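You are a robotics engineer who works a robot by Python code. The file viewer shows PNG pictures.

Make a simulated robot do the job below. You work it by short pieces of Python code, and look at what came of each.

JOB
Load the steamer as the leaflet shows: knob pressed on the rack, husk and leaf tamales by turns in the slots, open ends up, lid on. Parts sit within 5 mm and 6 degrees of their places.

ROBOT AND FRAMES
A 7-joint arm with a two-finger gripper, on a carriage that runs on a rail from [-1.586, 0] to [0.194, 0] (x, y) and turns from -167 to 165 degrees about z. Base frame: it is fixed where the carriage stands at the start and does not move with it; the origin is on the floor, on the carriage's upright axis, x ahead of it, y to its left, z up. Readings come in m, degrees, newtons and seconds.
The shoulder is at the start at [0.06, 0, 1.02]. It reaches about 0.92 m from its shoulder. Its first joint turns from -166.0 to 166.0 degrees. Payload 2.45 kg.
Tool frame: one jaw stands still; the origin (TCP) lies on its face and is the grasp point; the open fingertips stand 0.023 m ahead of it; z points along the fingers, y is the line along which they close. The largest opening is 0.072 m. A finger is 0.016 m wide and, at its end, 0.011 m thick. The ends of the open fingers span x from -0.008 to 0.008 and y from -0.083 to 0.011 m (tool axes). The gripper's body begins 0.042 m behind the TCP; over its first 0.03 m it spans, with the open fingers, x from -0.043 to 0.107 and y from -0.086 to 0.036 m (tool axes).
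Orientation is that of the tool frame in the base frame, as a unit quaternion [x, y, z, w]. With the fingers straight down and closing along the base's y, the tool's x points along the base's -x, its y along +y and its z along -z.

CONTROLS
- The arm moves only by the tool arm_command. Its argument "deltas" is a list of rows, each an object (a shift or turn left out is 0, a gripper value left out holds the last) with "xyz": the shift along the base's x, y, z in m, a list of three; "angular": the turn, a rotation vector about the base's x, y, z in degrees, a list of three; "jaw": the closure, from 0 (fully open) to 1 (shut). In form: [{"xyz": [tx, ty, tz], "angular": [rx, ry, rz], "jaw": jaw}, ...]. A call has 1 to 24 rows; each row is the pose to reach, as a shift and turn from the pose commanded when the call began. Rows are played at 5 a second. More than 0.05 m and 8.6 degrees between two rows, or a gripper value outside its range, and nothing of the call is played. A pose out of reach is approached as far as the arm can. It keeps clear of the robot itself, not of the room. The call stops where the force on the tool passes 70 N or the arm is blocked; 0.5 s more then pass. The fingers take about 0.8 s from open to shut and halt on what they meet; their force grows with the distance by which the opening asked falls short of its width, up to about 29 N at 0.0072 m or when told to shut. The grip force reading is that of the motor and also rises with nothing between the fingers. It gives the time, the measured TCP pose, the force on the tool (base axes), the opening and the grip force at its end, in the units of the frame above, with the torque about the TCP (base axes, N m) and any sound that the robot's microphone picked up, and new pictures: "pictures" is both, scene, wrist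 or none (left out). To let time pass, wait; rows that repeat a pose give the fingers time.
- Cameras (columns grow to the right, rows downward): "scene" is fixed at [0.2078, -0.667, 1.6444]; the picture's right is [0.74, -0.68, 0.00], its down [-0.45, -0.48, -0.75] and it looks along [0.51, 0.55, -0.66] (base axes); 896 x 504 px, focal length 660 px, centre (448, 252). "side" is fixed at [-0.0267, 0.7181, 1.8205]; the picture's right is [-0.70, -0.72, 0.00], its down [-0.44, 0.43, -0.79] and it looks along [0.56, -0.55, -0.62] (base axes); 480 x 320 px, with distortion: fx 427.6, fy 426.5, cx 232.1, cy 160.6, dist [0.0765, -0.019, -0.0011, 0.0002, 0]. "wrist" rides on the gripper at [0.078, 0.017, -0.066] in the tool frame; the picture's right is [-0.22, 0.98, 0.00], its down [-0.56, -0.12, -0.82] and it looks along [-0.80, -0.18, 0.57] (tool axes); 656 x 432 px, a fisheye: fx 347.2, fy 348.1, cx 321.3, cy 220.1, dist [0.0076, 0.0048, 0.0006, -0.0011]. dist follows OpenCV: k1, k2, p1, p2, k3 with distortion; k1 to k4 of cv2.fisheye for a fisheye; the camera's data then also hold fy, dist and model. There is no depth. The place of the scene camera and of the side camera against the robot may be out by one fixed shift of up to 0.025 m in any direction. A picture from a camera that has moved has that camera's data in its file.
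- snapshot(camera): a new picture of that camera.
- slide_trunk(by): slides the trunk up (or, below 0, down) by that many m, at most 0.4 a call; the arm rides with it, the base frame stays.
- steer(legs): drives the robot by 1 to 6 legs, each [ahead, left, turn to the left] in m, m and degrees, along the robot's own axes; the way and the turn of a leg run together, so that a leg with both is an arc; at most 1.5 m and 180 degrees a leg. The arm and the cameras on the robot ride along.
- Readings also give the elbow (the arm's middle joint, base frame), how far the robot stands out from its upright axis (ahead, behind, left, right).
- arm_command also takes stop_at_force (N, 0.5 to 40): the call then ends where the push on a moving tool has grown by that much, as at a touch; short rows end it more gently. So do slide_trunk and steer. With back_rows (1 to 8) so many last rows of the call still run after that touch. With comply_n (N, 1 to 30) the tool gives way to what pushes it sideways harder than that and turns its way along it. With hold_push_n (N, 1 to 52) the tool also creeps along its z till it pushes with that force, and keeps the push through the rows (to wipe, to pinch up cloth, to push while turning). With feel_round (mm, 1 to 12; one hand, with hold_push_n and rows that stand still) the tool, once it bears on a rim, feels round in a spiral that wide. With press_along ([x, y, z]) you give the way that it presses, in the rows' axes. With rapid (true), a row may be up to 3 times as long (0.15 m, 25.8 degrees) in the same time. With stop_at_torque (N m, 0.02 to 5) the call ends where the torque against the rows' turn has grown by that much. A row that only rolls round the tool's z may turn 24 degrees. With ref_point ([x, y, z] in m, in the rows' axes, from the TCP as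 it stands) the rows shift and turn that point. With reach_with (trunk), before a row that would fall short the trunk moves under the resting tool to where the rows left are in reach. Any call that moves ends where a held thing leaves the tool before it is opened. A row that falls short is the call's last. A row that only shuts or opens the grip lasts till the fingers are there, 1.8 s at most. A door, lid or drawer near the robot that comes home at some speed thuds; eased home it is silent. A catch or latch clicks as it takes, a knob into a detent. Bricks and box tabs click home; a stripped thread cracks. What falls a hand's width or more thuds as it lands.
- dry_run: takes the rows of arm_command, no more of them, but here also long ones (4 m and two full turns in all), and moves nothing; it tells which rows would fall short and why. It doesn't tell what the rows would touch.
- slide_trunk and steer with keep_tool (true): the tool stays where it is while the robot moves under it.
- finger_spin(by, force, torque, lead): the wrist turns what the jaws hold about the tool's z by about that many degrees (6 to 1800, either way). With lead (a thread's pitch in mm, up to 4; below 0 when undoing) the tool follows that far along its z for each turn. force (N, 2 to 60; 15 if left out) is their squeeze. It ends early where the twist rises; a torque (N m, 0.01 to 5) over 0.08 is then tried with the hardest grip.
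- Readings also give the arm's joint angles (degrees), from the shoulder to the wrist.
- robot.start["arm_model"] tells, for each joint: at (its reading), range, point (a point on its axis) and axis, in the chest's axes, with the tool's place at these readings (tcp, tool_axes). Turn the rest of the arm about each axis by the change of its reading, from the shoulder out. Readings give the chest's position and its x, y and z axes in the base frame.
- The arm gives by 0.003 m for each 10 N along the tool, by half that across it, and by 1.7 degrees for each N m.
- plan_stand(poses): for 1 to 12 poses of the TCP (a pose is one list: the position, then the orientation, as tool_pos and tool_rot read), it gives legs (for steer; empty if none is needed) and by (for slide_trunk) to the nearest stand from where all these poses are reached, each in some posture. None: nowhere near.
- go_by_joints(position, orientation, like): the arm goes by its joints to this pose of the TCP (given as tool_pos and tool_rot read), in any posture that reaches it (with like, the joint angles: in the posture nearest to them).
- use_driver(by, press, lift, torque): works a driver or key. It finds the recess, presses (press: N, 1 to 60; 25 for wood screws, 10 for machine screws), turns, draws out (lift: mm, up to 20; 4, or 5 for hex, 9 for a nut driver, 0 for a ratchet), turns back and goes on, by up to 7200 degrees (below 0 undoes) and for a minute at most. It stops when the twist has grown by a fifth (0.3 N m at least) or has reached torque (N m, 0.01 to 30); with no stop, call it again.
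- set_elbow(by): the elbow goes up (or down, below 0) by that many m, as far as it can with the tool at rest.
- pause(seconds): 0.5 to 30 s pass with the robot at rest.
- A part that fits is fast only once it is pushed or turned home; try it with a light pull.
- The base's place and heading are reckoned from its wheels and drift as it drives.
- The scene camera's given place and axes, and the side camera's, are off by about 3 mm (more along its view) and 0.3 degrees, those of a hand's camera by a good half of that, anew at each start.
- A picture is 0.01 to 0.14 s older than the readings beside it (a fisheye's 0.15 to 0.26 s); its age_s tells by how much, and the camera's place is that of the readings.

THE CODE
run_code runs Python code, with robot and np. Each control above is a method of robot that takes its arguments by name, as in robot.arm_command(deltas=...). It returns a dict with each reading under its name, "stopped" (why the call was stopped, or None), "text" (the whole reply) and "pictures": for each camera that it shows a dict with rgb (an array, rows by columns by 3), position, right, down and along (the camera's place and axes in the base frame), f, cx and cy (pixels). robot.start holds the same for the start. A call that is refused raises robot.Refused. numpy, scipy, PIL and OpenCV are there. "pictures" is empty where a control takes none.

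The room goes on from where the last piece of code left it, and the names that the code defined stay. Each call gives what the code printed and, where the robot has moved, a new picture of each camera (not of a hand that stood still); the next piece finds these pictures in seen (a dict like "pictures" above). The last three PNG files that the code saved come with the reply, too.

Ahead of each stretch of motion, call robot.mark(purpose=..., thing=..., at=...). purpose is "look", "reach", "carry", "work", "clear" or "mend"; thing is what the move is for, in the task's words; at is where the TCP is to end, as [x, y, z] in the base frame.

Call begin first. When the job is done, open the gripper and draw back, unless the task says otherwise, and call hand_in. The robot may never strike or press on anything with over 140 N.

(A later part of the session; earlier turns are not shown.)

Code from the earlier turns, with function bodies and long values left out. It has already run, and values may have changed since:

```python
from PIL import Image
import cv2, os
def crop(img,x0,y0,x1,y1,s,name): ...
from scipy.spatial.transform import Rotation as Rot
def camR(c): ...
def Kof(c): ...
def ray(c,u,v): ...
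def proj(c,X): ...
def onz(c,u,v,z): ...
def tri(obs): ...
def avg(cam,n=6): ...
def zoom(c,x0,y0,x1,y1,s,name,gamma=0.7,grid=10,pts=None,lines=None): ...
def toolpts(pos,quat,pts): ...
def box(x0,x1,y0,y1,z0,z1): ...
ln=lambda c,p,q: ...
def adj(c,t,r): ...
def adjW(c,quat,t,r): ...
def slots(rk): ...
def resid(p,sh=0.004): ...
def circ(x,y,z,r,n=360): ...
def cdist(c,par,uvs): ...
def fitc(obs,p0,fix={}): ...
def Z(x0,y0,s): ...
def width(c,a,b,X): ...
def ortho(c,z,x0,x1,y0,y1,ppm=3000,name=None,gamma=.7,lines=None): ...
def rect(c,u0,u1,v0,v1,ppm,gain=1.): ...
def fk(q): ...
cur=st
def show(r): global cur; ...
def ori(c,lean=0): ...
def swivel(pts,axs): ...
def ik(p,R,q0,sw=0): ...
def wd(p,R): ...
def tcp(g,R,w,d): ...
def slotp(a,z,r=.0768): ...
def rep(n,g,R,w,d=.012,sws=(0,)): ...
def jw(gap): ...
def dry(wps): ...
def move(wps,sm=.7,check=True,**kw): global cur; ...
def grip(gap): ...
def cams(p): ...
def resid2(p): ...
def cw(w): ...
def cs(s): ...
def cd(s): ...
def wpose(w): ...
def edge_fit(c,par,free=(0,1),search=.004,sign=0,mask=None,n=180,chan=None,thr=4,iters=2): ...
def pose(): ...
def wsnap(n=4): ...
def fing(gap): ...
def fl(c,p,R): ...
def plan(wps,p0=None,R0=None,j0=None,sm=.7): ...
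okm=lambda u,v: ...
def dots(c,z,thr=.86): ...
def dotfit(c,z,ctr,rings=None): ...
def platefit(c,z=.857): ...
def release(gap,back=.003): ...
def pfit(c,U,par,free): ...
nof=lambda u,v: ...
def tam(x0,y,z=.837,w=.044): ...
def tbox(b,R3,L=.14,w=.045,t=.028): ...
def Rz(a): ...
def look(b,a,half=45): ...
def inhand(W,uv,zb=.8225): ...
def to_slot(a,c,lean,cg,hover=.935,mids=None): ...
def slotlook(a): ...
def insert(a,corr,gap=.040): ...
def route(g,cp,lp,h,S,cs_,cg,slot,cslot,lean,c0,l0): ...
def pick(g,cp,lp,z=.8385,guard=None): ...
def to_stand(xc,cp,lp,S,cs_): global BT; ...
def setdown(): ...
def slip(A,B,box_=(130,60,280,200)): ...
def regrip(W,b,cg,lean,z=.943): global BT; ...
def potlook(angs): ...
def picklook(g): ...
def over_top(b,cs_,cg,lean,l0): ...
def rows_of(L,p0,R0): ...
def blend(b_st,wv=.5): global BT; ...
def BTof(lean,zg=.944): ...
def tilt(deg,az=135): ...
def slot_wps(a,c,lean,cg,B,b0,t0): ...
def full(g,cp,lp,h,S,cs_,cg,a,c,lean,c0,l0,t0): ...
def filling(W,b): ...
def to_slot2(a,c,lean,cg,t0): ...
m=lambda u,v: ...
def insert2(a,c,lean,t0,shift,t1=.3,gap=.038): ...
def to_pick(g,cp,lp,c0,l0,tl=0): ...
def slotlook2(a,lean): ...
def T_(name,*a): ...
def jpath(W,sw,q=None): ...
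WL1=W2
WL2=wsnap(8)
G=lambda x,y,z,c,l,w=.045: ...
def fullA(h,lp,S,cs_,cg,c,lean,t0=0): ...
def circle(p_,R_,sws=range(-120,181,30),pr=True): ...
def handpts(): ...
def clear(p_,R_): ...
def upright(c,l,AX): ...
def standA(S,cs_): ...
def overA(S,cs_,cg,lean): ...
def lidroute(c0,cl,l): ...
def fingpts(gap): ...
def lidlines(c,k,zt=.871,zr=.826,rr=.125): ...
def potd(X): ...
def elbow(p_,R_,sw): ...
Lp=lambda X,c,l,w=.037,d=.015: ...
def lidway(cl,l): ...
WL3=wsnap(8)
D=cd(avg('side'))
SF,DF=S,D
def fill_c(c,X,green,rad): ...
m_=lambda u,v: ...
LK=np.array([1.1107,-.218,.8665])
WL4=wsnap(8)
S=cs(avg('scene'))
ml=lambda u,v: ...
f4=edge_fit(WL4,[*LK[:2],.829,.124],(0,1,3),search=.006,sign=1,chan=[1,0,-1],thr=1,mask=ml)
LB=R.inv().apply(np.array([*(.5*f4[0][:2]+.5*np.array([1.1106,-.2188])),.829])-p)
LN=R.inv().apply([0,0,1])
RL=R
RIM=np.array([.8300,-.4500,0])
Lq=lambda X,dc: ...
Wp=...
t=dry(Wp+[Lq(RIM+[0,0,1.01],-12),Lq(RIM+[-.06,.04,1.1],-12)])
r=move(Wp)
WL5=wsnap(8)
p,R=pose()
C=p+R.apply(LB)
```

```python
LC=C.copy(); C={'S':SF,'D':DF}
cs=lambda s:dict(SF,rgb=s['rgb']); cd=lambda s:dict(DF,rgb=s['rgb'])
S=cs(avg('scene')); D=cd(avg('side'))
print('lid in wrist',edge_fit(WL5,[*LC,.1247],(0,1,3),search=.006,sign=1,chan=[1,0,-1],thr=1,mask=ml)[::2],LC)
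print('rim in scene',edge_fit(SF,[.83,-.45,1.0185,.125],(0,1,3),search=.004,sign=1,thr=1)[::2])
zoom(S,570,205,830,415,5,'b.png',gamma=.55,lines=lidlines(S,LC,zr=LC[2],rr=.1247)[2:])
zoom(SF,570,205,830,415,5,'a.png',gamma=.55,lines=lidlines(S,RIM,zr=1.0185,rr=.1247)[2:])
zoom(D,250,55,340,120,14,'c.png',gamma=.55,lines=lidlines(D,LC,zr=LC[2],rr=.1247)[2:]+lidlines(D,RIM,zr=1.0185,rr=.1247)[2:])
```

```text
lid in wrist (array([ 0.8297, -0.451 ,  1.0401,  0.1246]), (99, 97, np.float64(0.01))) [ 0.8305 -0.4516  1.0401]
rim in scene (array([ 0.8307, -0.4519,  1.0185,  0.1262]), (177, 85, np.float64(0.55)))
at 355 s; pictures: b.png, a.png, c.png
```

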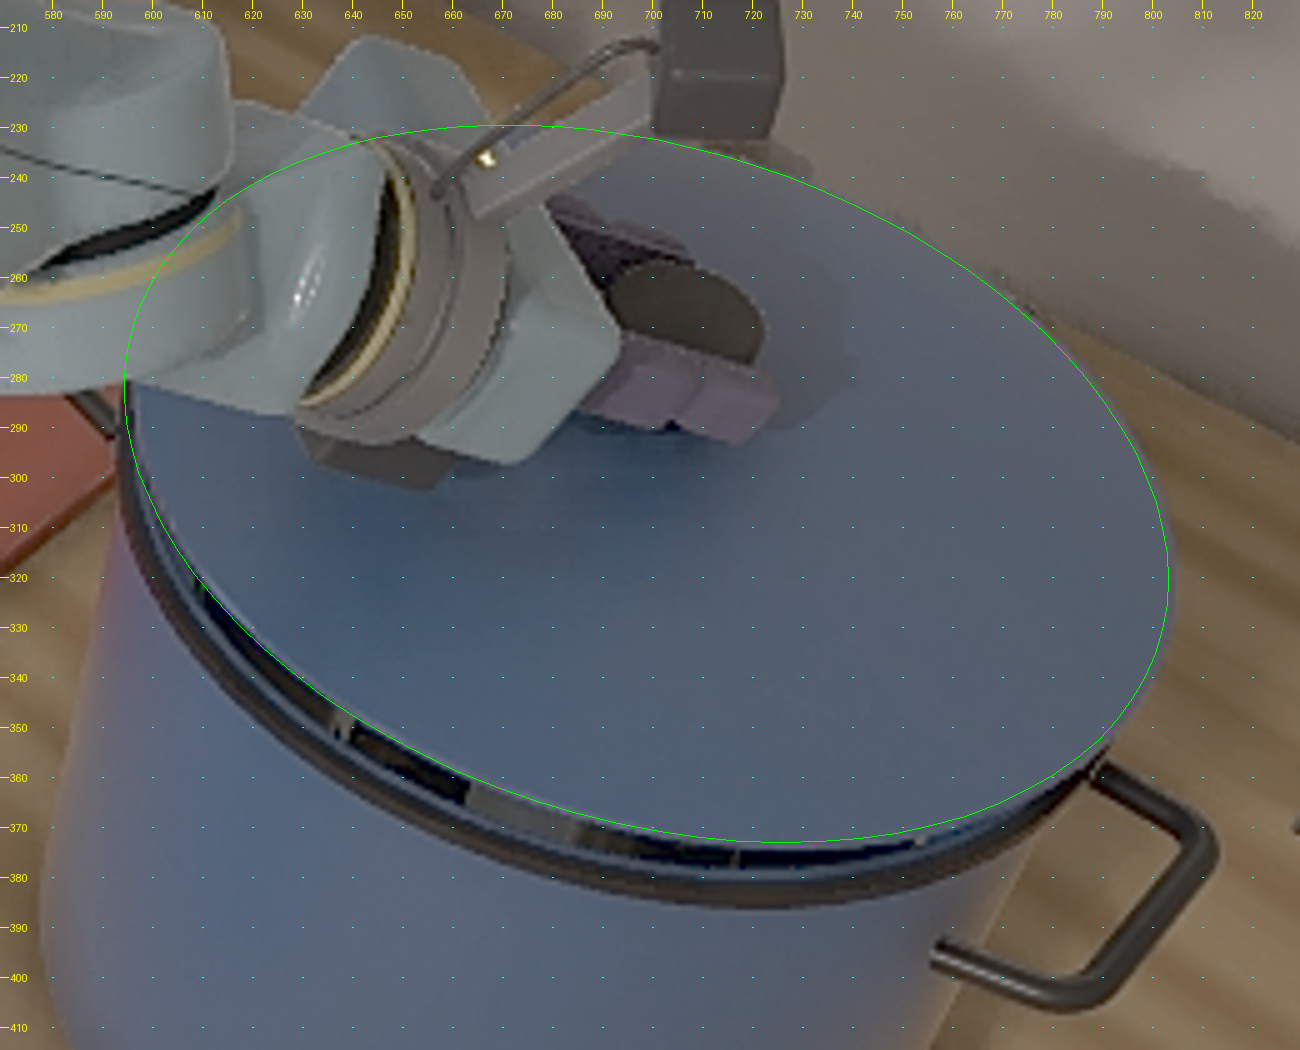

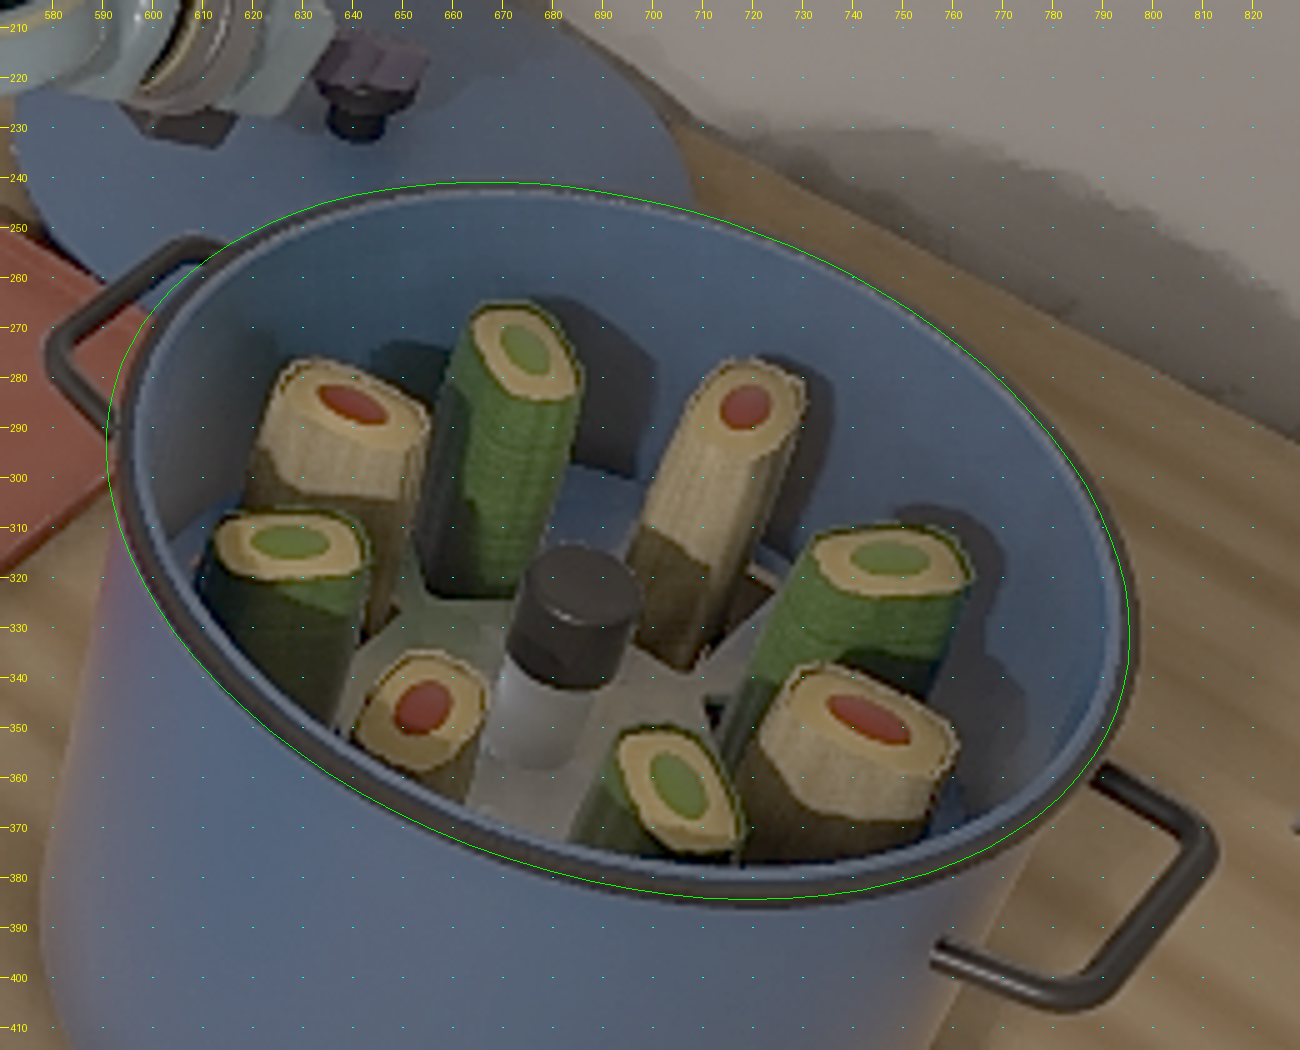

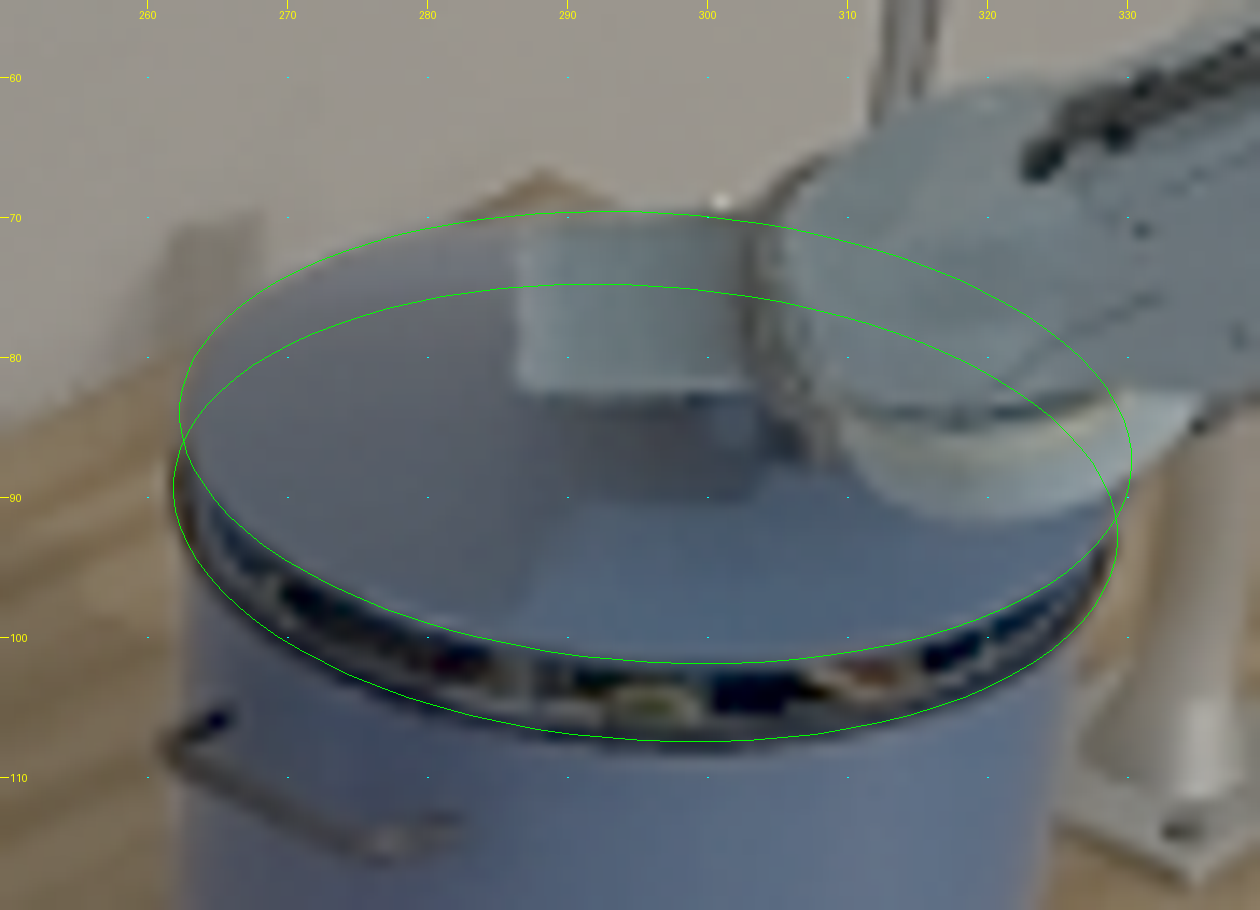

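```python
p,R=pose(); Rl=Lq(RIM,-12)[1]; c0=p+R.apply(LB)+[.0003,.0011,0]
r=move([(c0+[0,0,-.005]-Rl.apply(LB),Rl,None,.004),(c0+[0,0,-.030]-Rl.apply(LB),Rl,None,.003)],sm=.3,stop_at_force=10)
p,R=pose(); LC=p+R.apply(LB); print(LC,R.apply(LN)); WL6=wsnap(8)
S=cs(avg('scene')); D=cd(avg('side'))
print('lid in wrist',edge_fit(WL6,[*LC,.1247],(0,1,3),search=.006,sign=1,chan=[1,0,-1],thr=1,mask=ml)[::2])
zoom(S,570,205,830,415,5,'b.png',gamma=.55)
zoom(D,250,55,340,120,14,'c.png',gamma=.55)
```

```text
{'stopped': "stopped in row 10: the force on the tool changed by as much as was asked; the commanded pose now lies on the row's line, as far along as the tool got", 'clock': 357.7, 'tool_pos': [0.8095, -0.4609, 1.0678], 'tool_rot': [0.802, -0.252, 0.517, 0.162], 'wrist_force': [0.0, -1.3, -4.6], 'torque': [-0.03, 0.1, -0.02], 'finger_gap': 0.0368, 'finger_force': 28.8, 'joint angles': [53.9, 55.8, 48.5, 95.2, -163.1, 36.7, -68.4], 'elbow': [0.3993, -0.3331, 1.3169], 'chest position': [0.1922, -0.0003, 1.1093]}
  > joints allow a turn about the tool's z of: [310.0, -110.0]
  > stopped in row 10: the force on the tool changed by as much as was asked; the commanded pose now lies on the row's line, as far along as the tool got
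  rows 11 err mm [-0.5 -0.2 11.9] deg [-0.28 -0.18 -0.  ]
[ 0.8304 -0.4509  1.022 ] [-0.0031  0.0049  1.    ]
lid in wrist (array([ 0.8292, -0.4508,  1.022 ,  0.1245]), (99, 92, np.float64(0.04)))
at 358 s; pictures: scene, wrist, side, b.png, c.png
```

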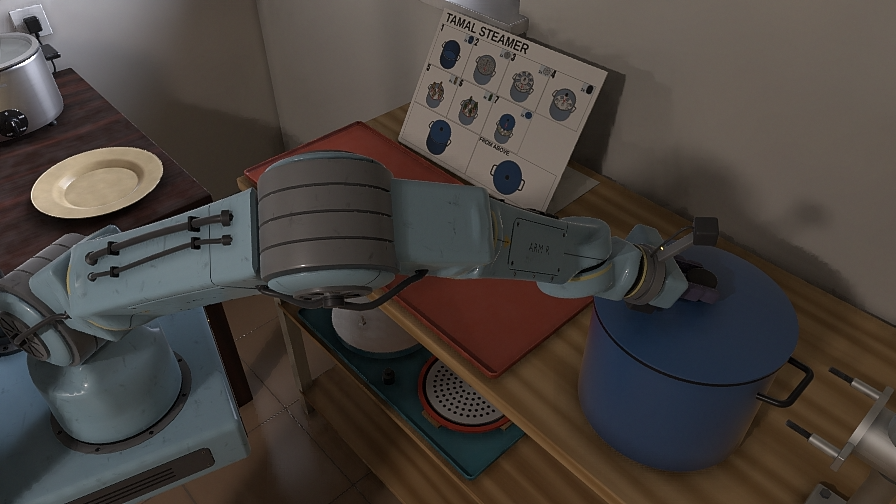

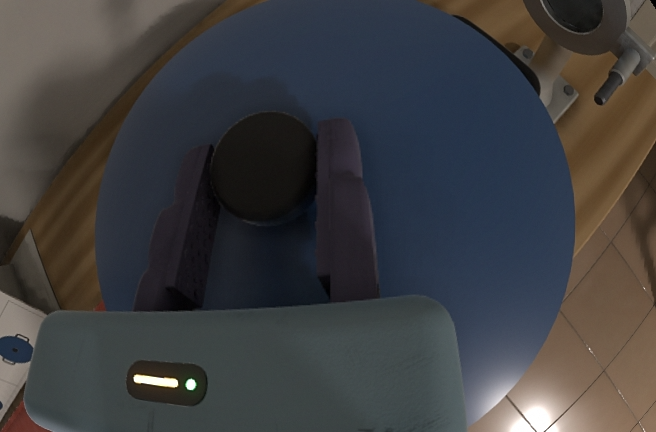

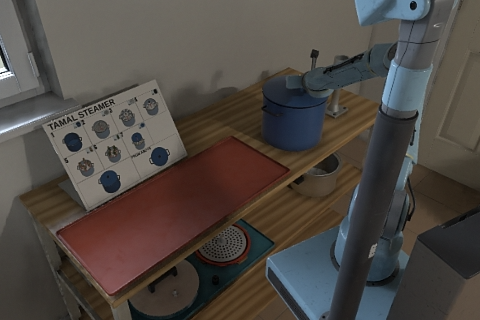

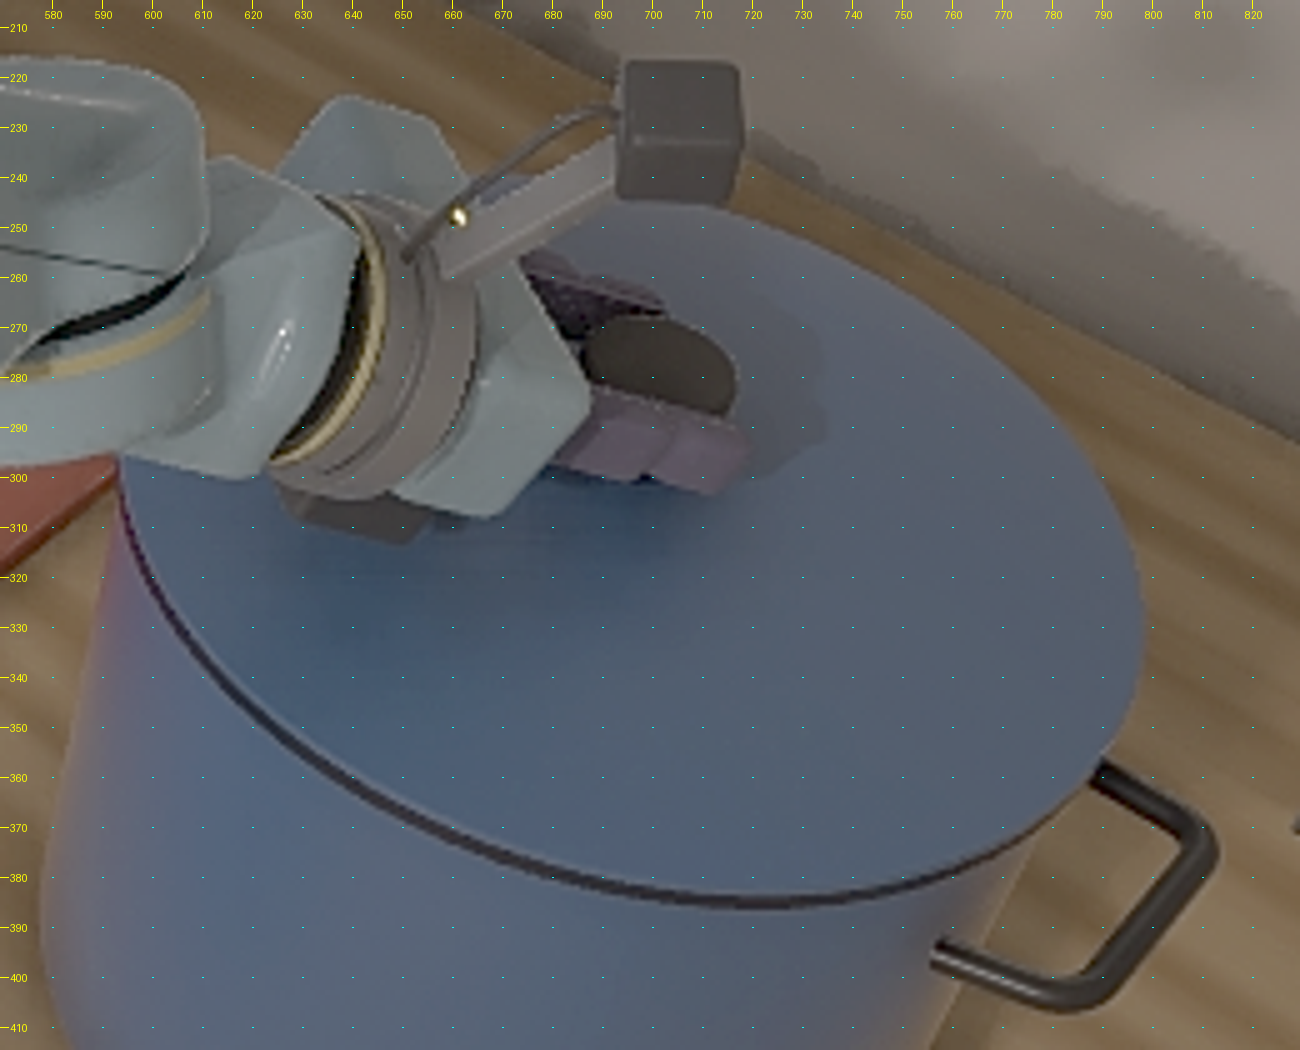

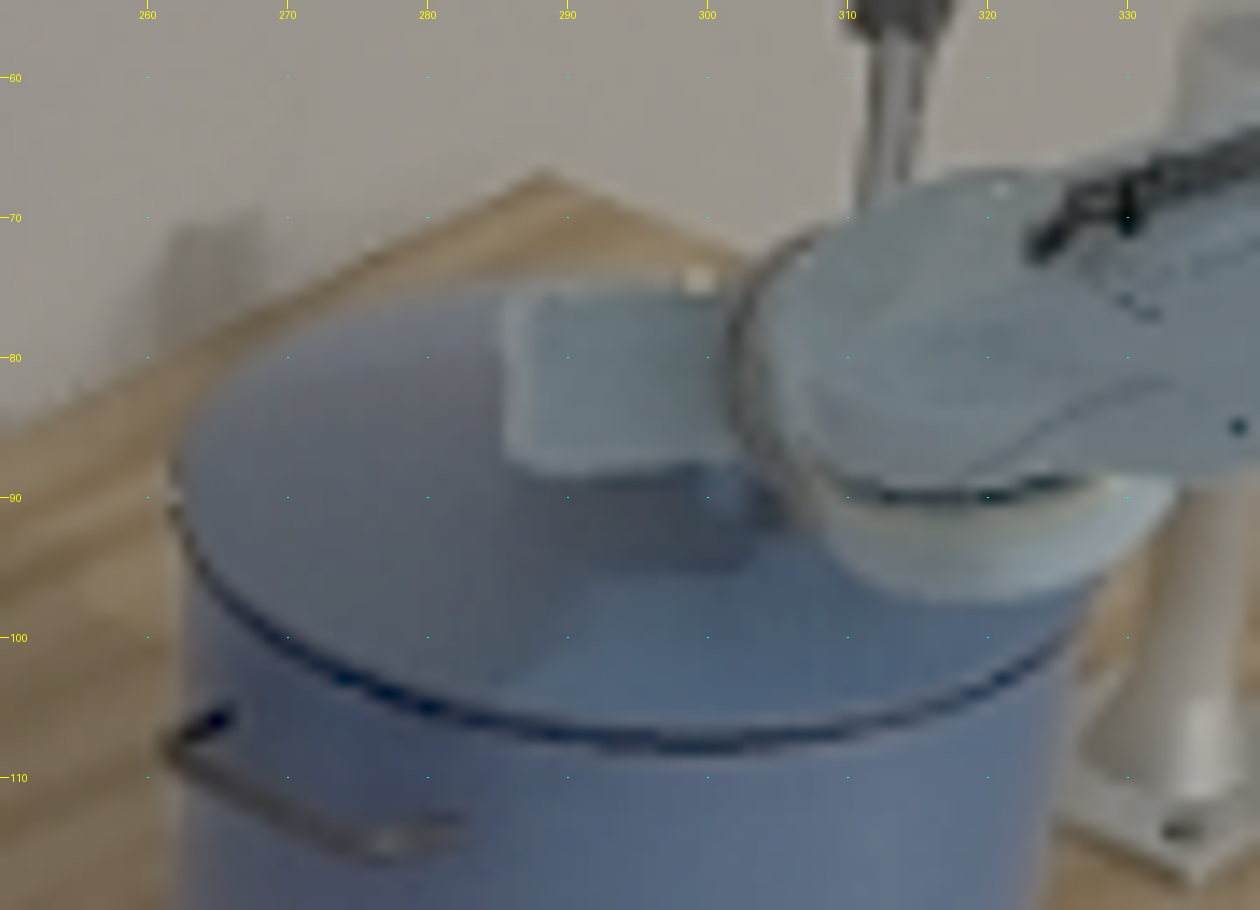

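```python
robot.mark(purpose='work',thing='lid',at=list(p-[0,0,.002]))
r=show(robot.arm_command(deltas=[{'xyz':[0,0,-z]} for z in(.002,.0038,.0038,.0038)]))
p,R=pose(); LC=p+R.apply(LB); print(LC,R.apply(LN))
```

```text
{'stopped': None, 'clock': 358.6, 'tool_pos': [0.8095, -0.4603, 1.0671], 'tool_rot': [0.8, -0.253, 0.519, 0.162], 'wrist_force': [1.3, -1.5, 1.8], 'torque': [0.07, -0.01, 0.0], 'finger_gap': 0.0368, 'finger_force': 29.0, 'joint angles': [54.1, 55.9, 48.7, 95.4, -163.7, 37.1, -68.1], 'elbow': [0.3967, -0.3326, 1.3166], 'chest position': [0.192, -0.0002, 1.1096]}
  > mean force: [0.61, -0.95, 0.56]
  > joints allow a turn about the tool's z of: [300.0, -100.0]
[ 0.8303 -0.4503  1.0208] [-0.0086  0.0055  0.9999]
at 359 s; pictures: scene, wrist, side
```

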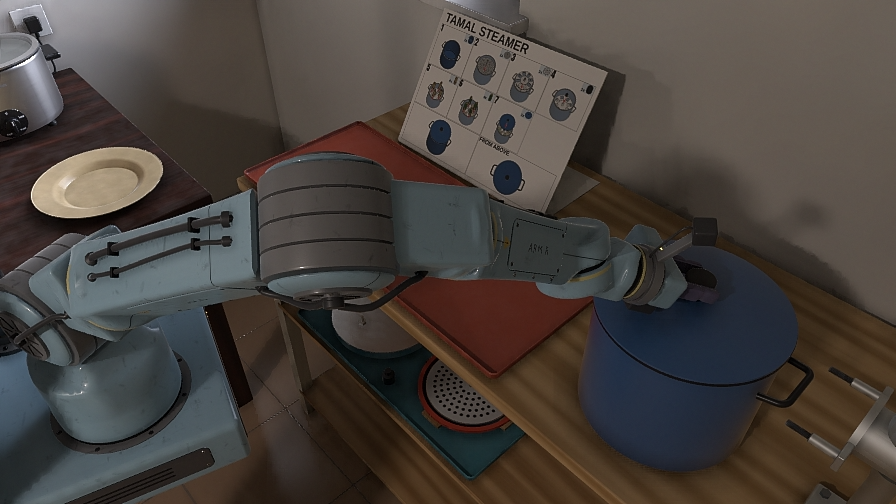

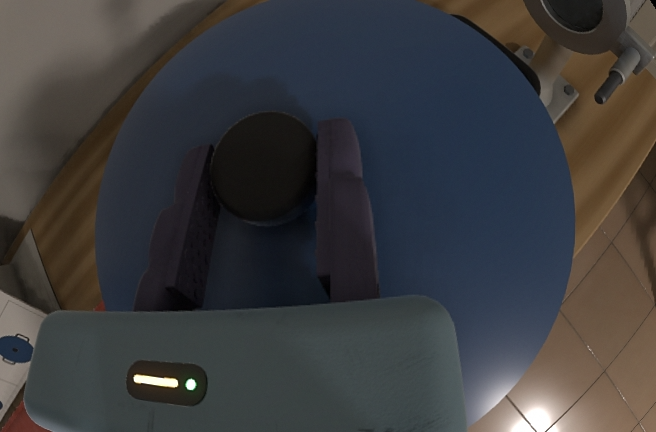

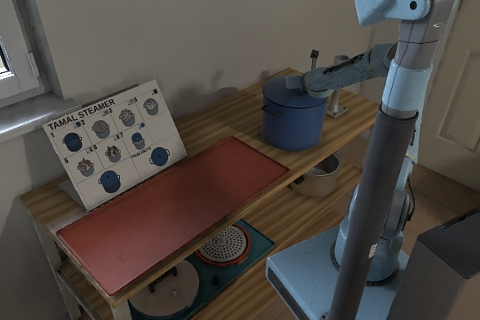

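```python
r=show(robot.arm_command(deltas=[{'xyz':[0,0,-z]} for z in(.0025,.005,.0065,.0065)]))
p1,R1=pose(); print(p1+R1.apply(LB),R1.apply(LN))
r=show(robot.arm_command(deltas=[{'xyz':[0,0,z]} for z in(.004,.007)]))
p,R=pose(); print(p+R.apply(LB),R.apply(LN))
S=cs(avg('scene')); zoom(S,570,205,830,415,5,'b.png',gamma=.55)
y=R.apply([0,1,0]); Rr=ori(322,50)
Wr=[(p+y*.007+[0,0,.003],R,.066,.006),(p+y*.009+[-.015,.012,.045],R,None,.025),(np.array([.70,-.30,1.20]),ori(325,50),.072)]
print(dry(Wr))
```

```text
{'stopped': None, 'clock': 359.5, 'tool_pos': [0.8094, -0.4603, 1.0669], 'tool_rot': [0.797, -0.253, 0.524, 0.164], 'wrist_force': [0.0, -1.3, 14.3], 'torque': [-0.05, -0.18, -0.01], 'finger_gap': 0.0368, 'finger_force': 28.9, 'joint angles': [54.9, 57.2, 50.5, 95.5, -164.6, 38.5, -69.6], 'elbow': [0.3958, -0.342, 1.3072], 'chest position': [0.1911, 0.0005, 1.1108]}
  > joints allow a turn about the tool's z of: [300.0, -100.0]
[ 0.8304 -0.4505  1.0219] [-0.0184  0.0116  0.9998]
{'stopped': None, 'clock': 360.1, 'tool_pos': [0.8094, -0.4603, 1.067], 'tool_rot': [0.8, -0.254, 0.52, 0.162], 'wrist_force': [-1.2, -1.6, 1.2], 'torque': [0.02, -0.14, -0.05], 'finger_gap': 0.0368, 'finger_force': 28.9, 'joint angles': [54.8, 56.7, 50.1, 95.5, -163.6, 37.9, -69.8], 'elbow': [0.3981, -0.3348, 1.3111], 'chest position': [0.1917, -0.0003, 1.1092]}
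  > joints allow a turn about the tool's z of: [300.0, -100.0]
[ 0.8299 -0.4502  1.0214] [-0.0105  0.0054  0.9999]
every row is in reach
at 360 s; pictures: scene, wrist, side, b.png
```

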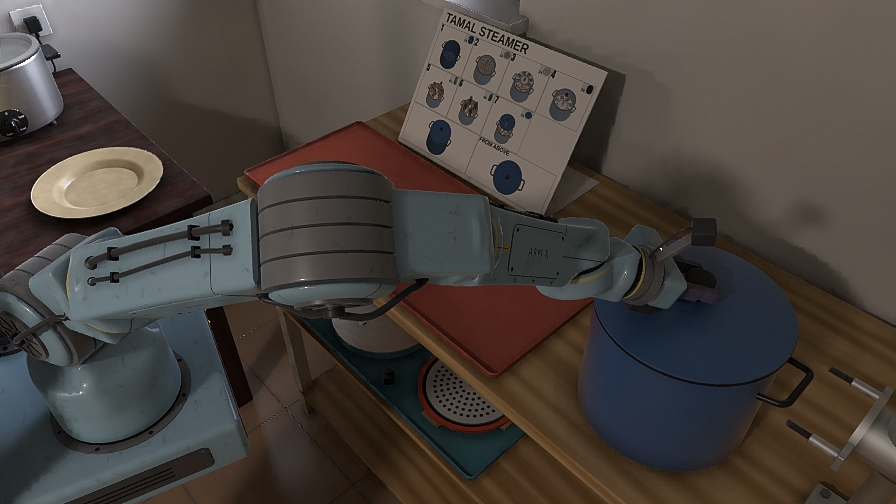

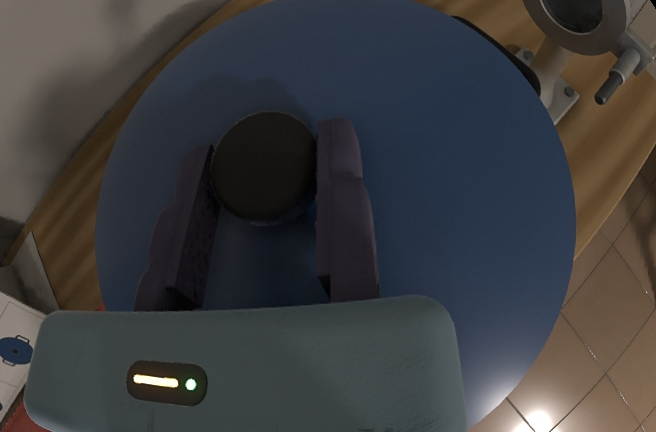

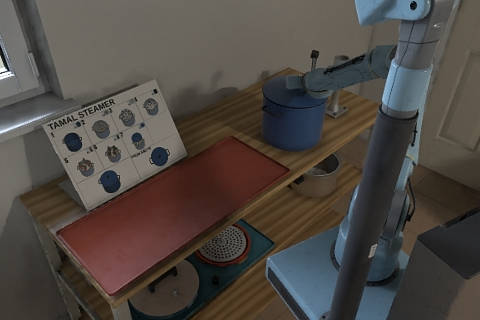

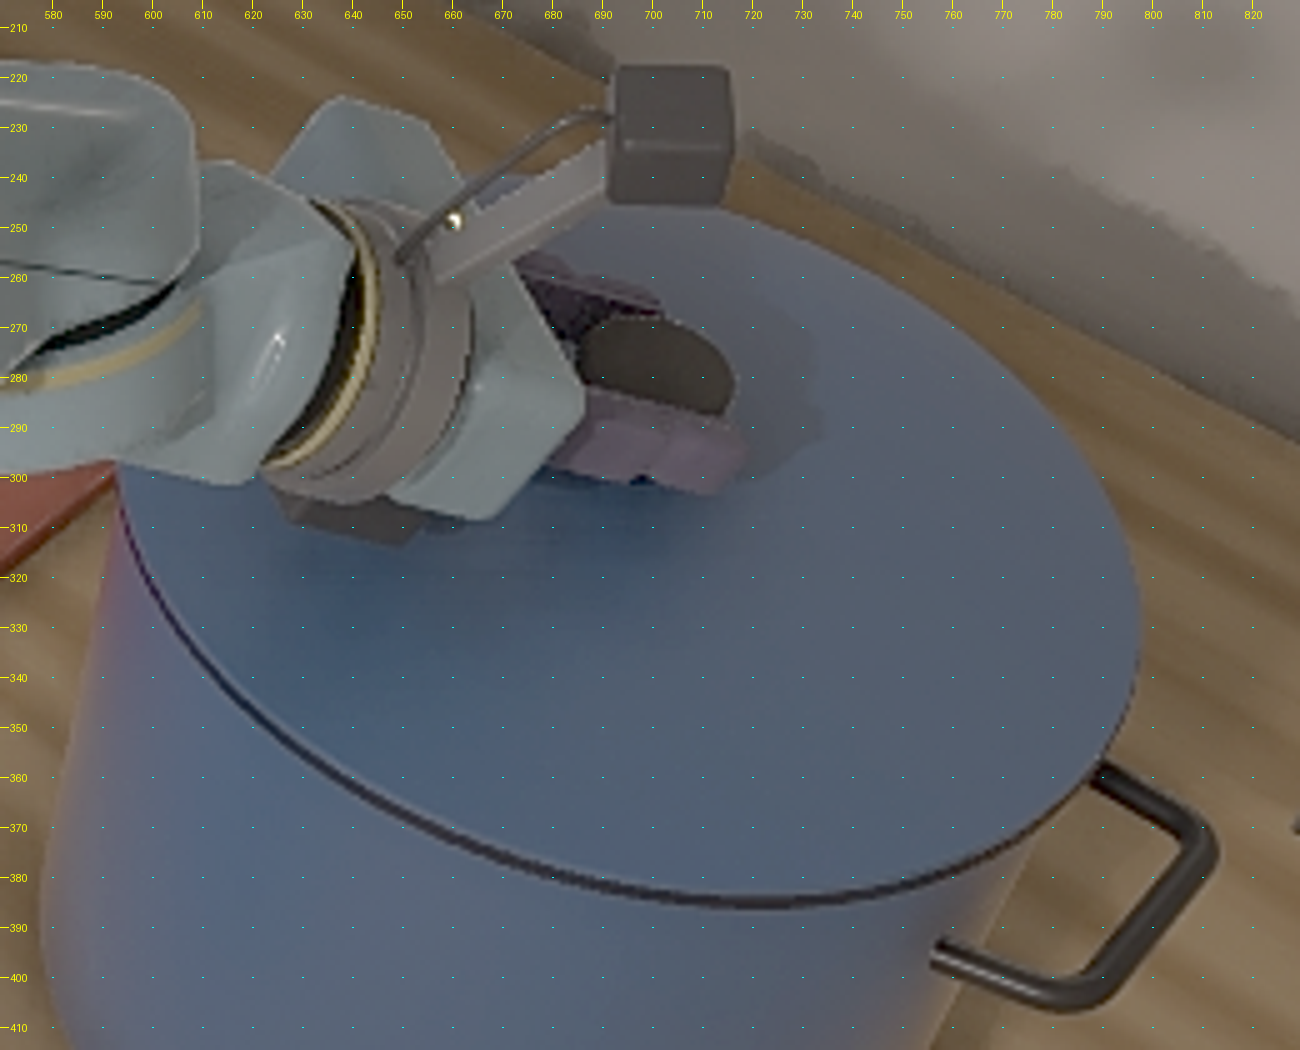

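```python
robot.mark(purpose='clear',thing='lid',at=[.70,-.30,1.20]); release(.058); r=move(Wr)
S=cs(avg('scene')); D=cd(avg('side'))
for c,c0,n in((S,SF,'scene'),(D,DF,'side')):
    try: print(n,'lid',edge_fit(c,[.83,-.451,1.021,.1247],(0,1),search=.005,sign=1,chan=[1,0,-1],thr=1)[::2])
    except Exception as e: print(e)
zoom(S,570,205,830,415,5,'b.png',gamma=.55); zoom(D,250,55,340,120,14,'c.png',gamma=.55,lines=lidlines(D,RIM,zt=1.0634,zr=1.021,rr=.1247))
Image.fromarray(np.vstack([robot.start['pictures']['scene']['rgb'],S['rgb'].astype(np.uint8)])).save('a.png')
```

```text
{'stopped': None, 'clock': 361.8, 'tool_pos': [0.811, -0.4609, 1.0708], 'tool_rot': [0.8, -0.254, 0.519, 0.162], 'wrist_force': [-0.5, -0.5, -0.1], 'torque': [-0.02, 0.01, 0.01], 'finger_gap': 0.058, 'finger_force': 0.1, 'joint angles': [54.6, 56.1, 50.0, 95.4, -162.7, 37.4, -69.8], 'elbow': [0.3956, -0.3332, 1.3168], 'chest position': [0.1918, -0.0003, 1.1095]}
  > mean force: [-0.3, -0.4, -0.47]
  > joints allow a turn about the tool's z of: [310.0, -110.0]
{'stopped': None, 'clock': 365.1, 'tool_pos': [0.7002, -0.3032, 1.1958], 'tool_rot': [0.867, -0.27, 0.399, 0.126], 'wrist_force': [-0.1, -0.6, 1.2], 'torque': [0.03, 0.02, 0.0], 'finger_gap': 0.072, 'finger_force': 0.0, 'joint angles': [50.9, 15.9, 41.0, 118.1, -97.4, 15.3, -92.9], 'elbow': [0.3267, -0.1333, 1.4908], 'chest position': [0.1919, -0.0004, 1.1095]}
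  > joints allow a turn about the tool's z of: [330.0, -80.0]
  rows 12 err mm [-1.2 -0.4 -5.7] deg [0.12 0.52 0.32]
scene lid (array([ 0.8317, -0.4507,  1.021 ,  0.1247]), (180, 89, np.float64(0.52)))
side lid (array([ 0.833 , -0.4518,  1.021 ,  0.1247]), (159, 29, np.float64(1.6)))
at 365 s; pictures: scene, wrist, side, b.png, c.png, a.png
```

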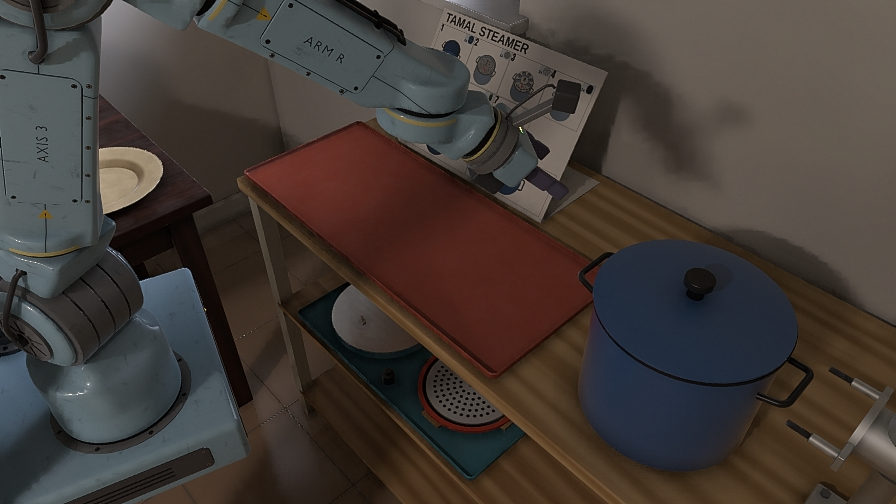

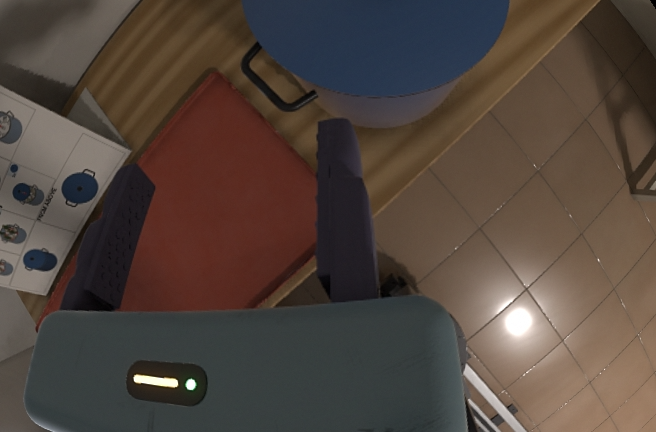

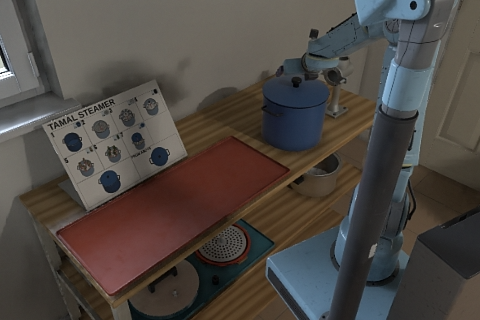

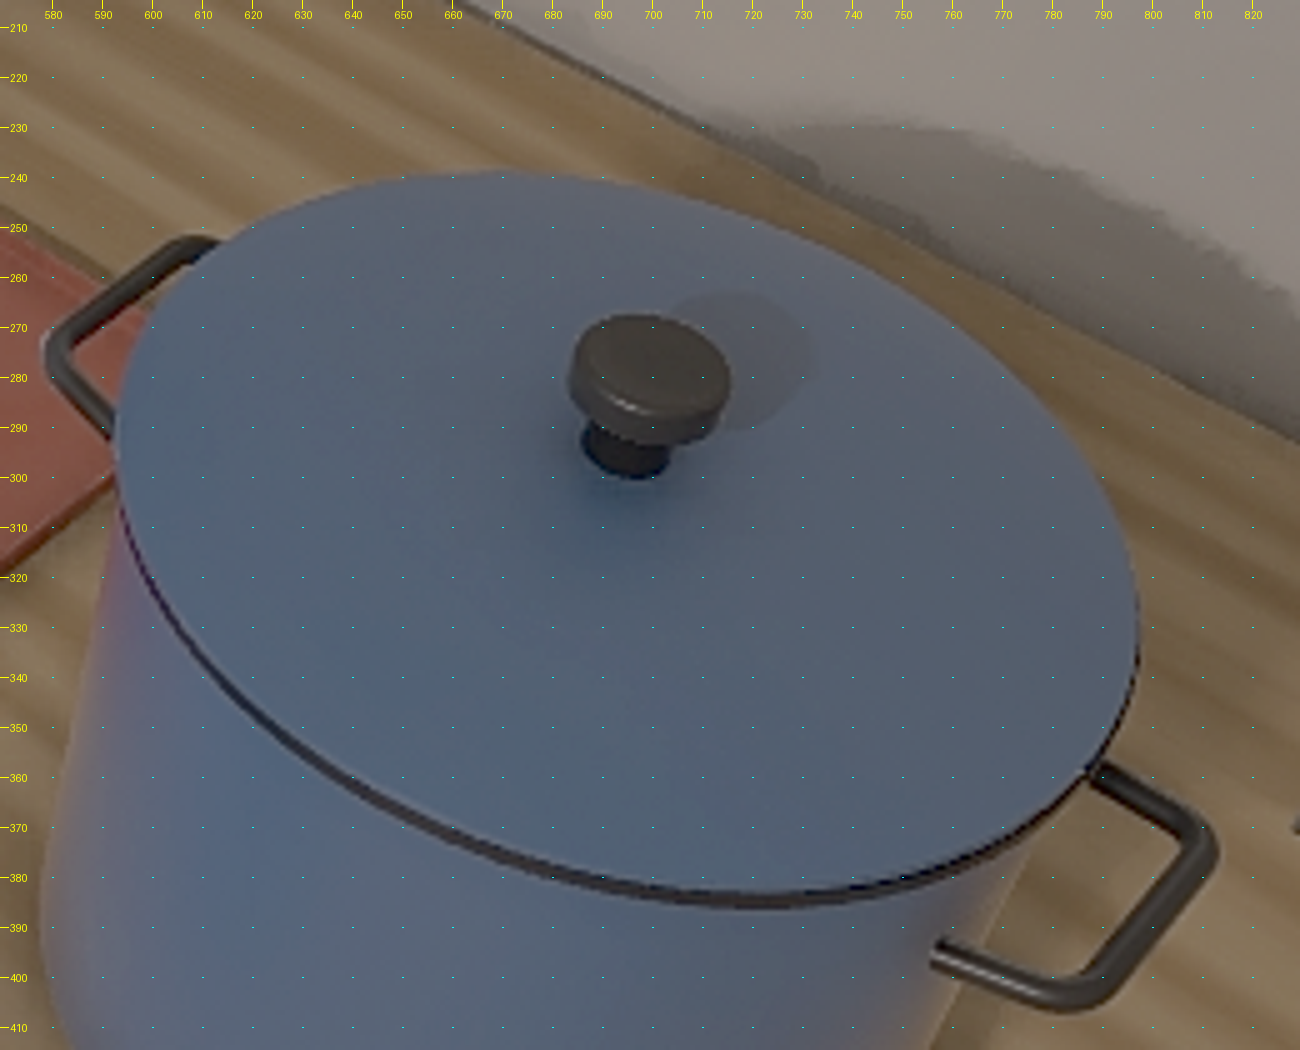

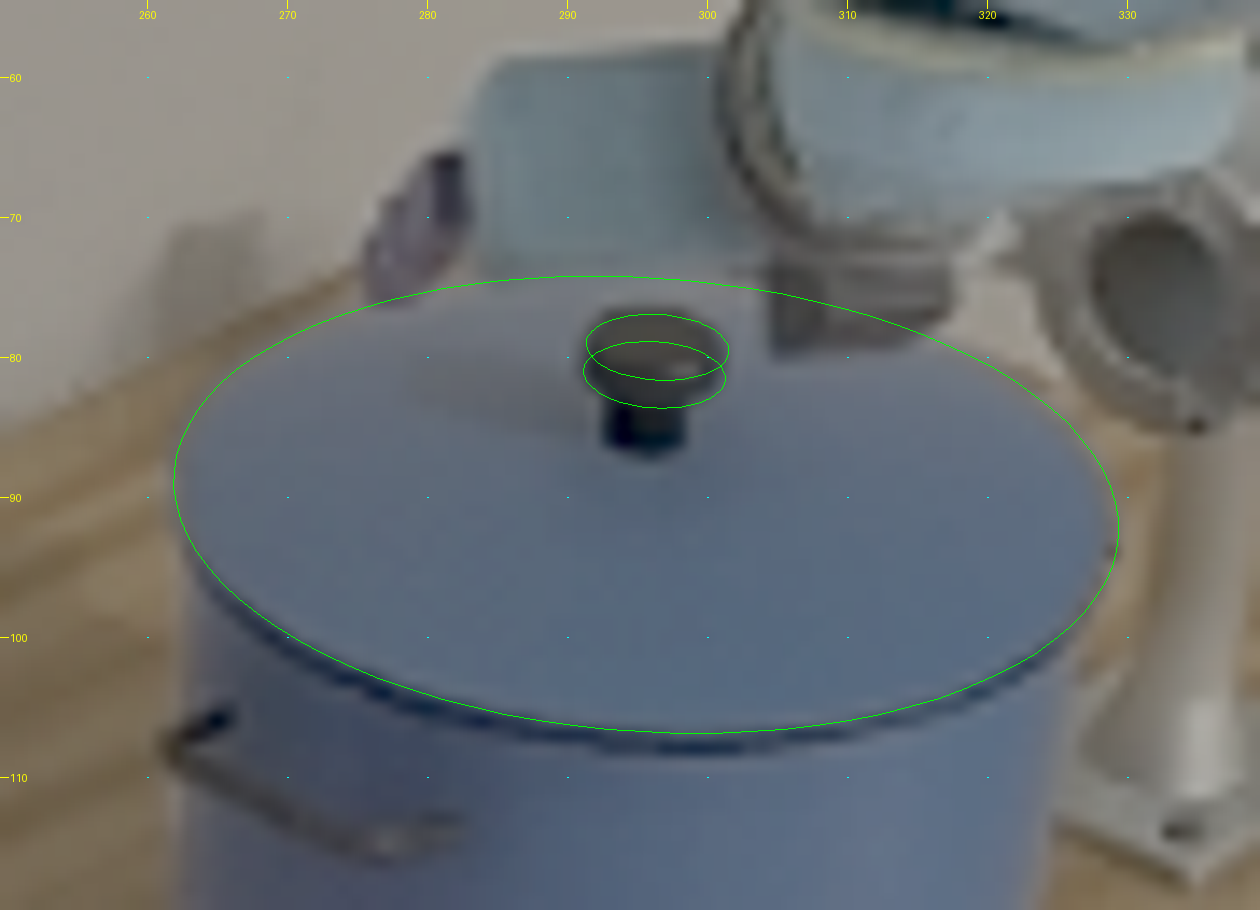

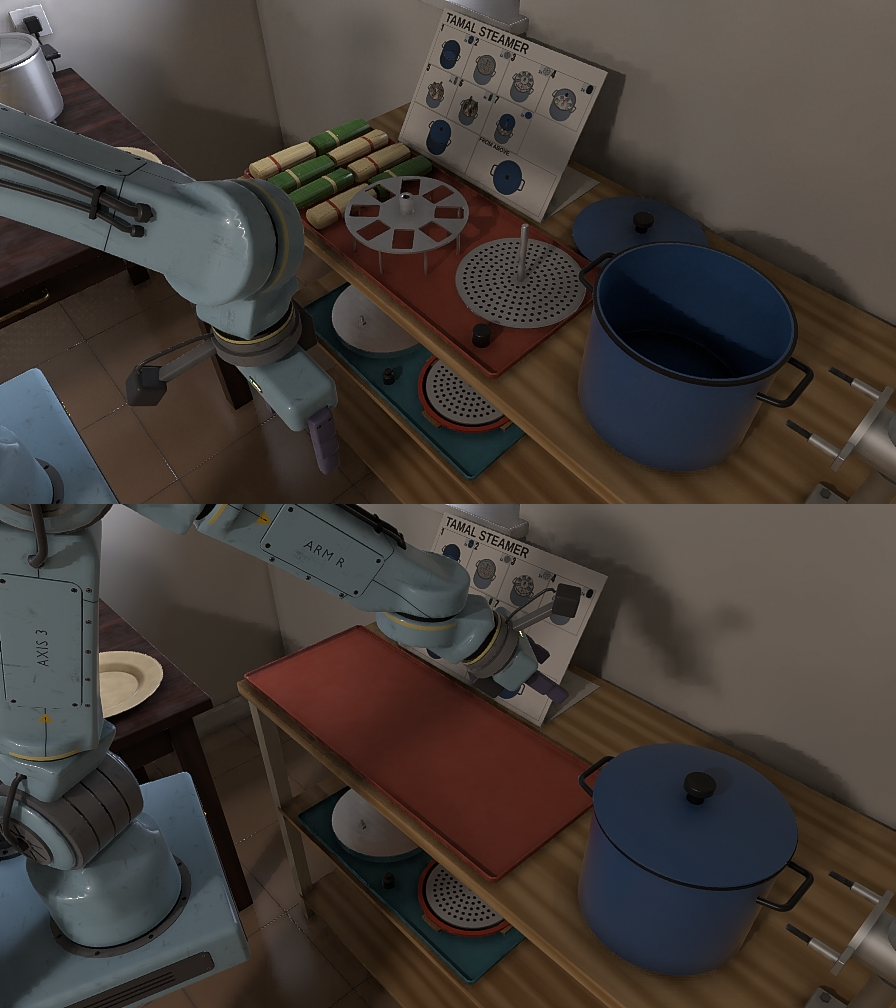

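Request:
hand_in()

```text
Handed in.
```

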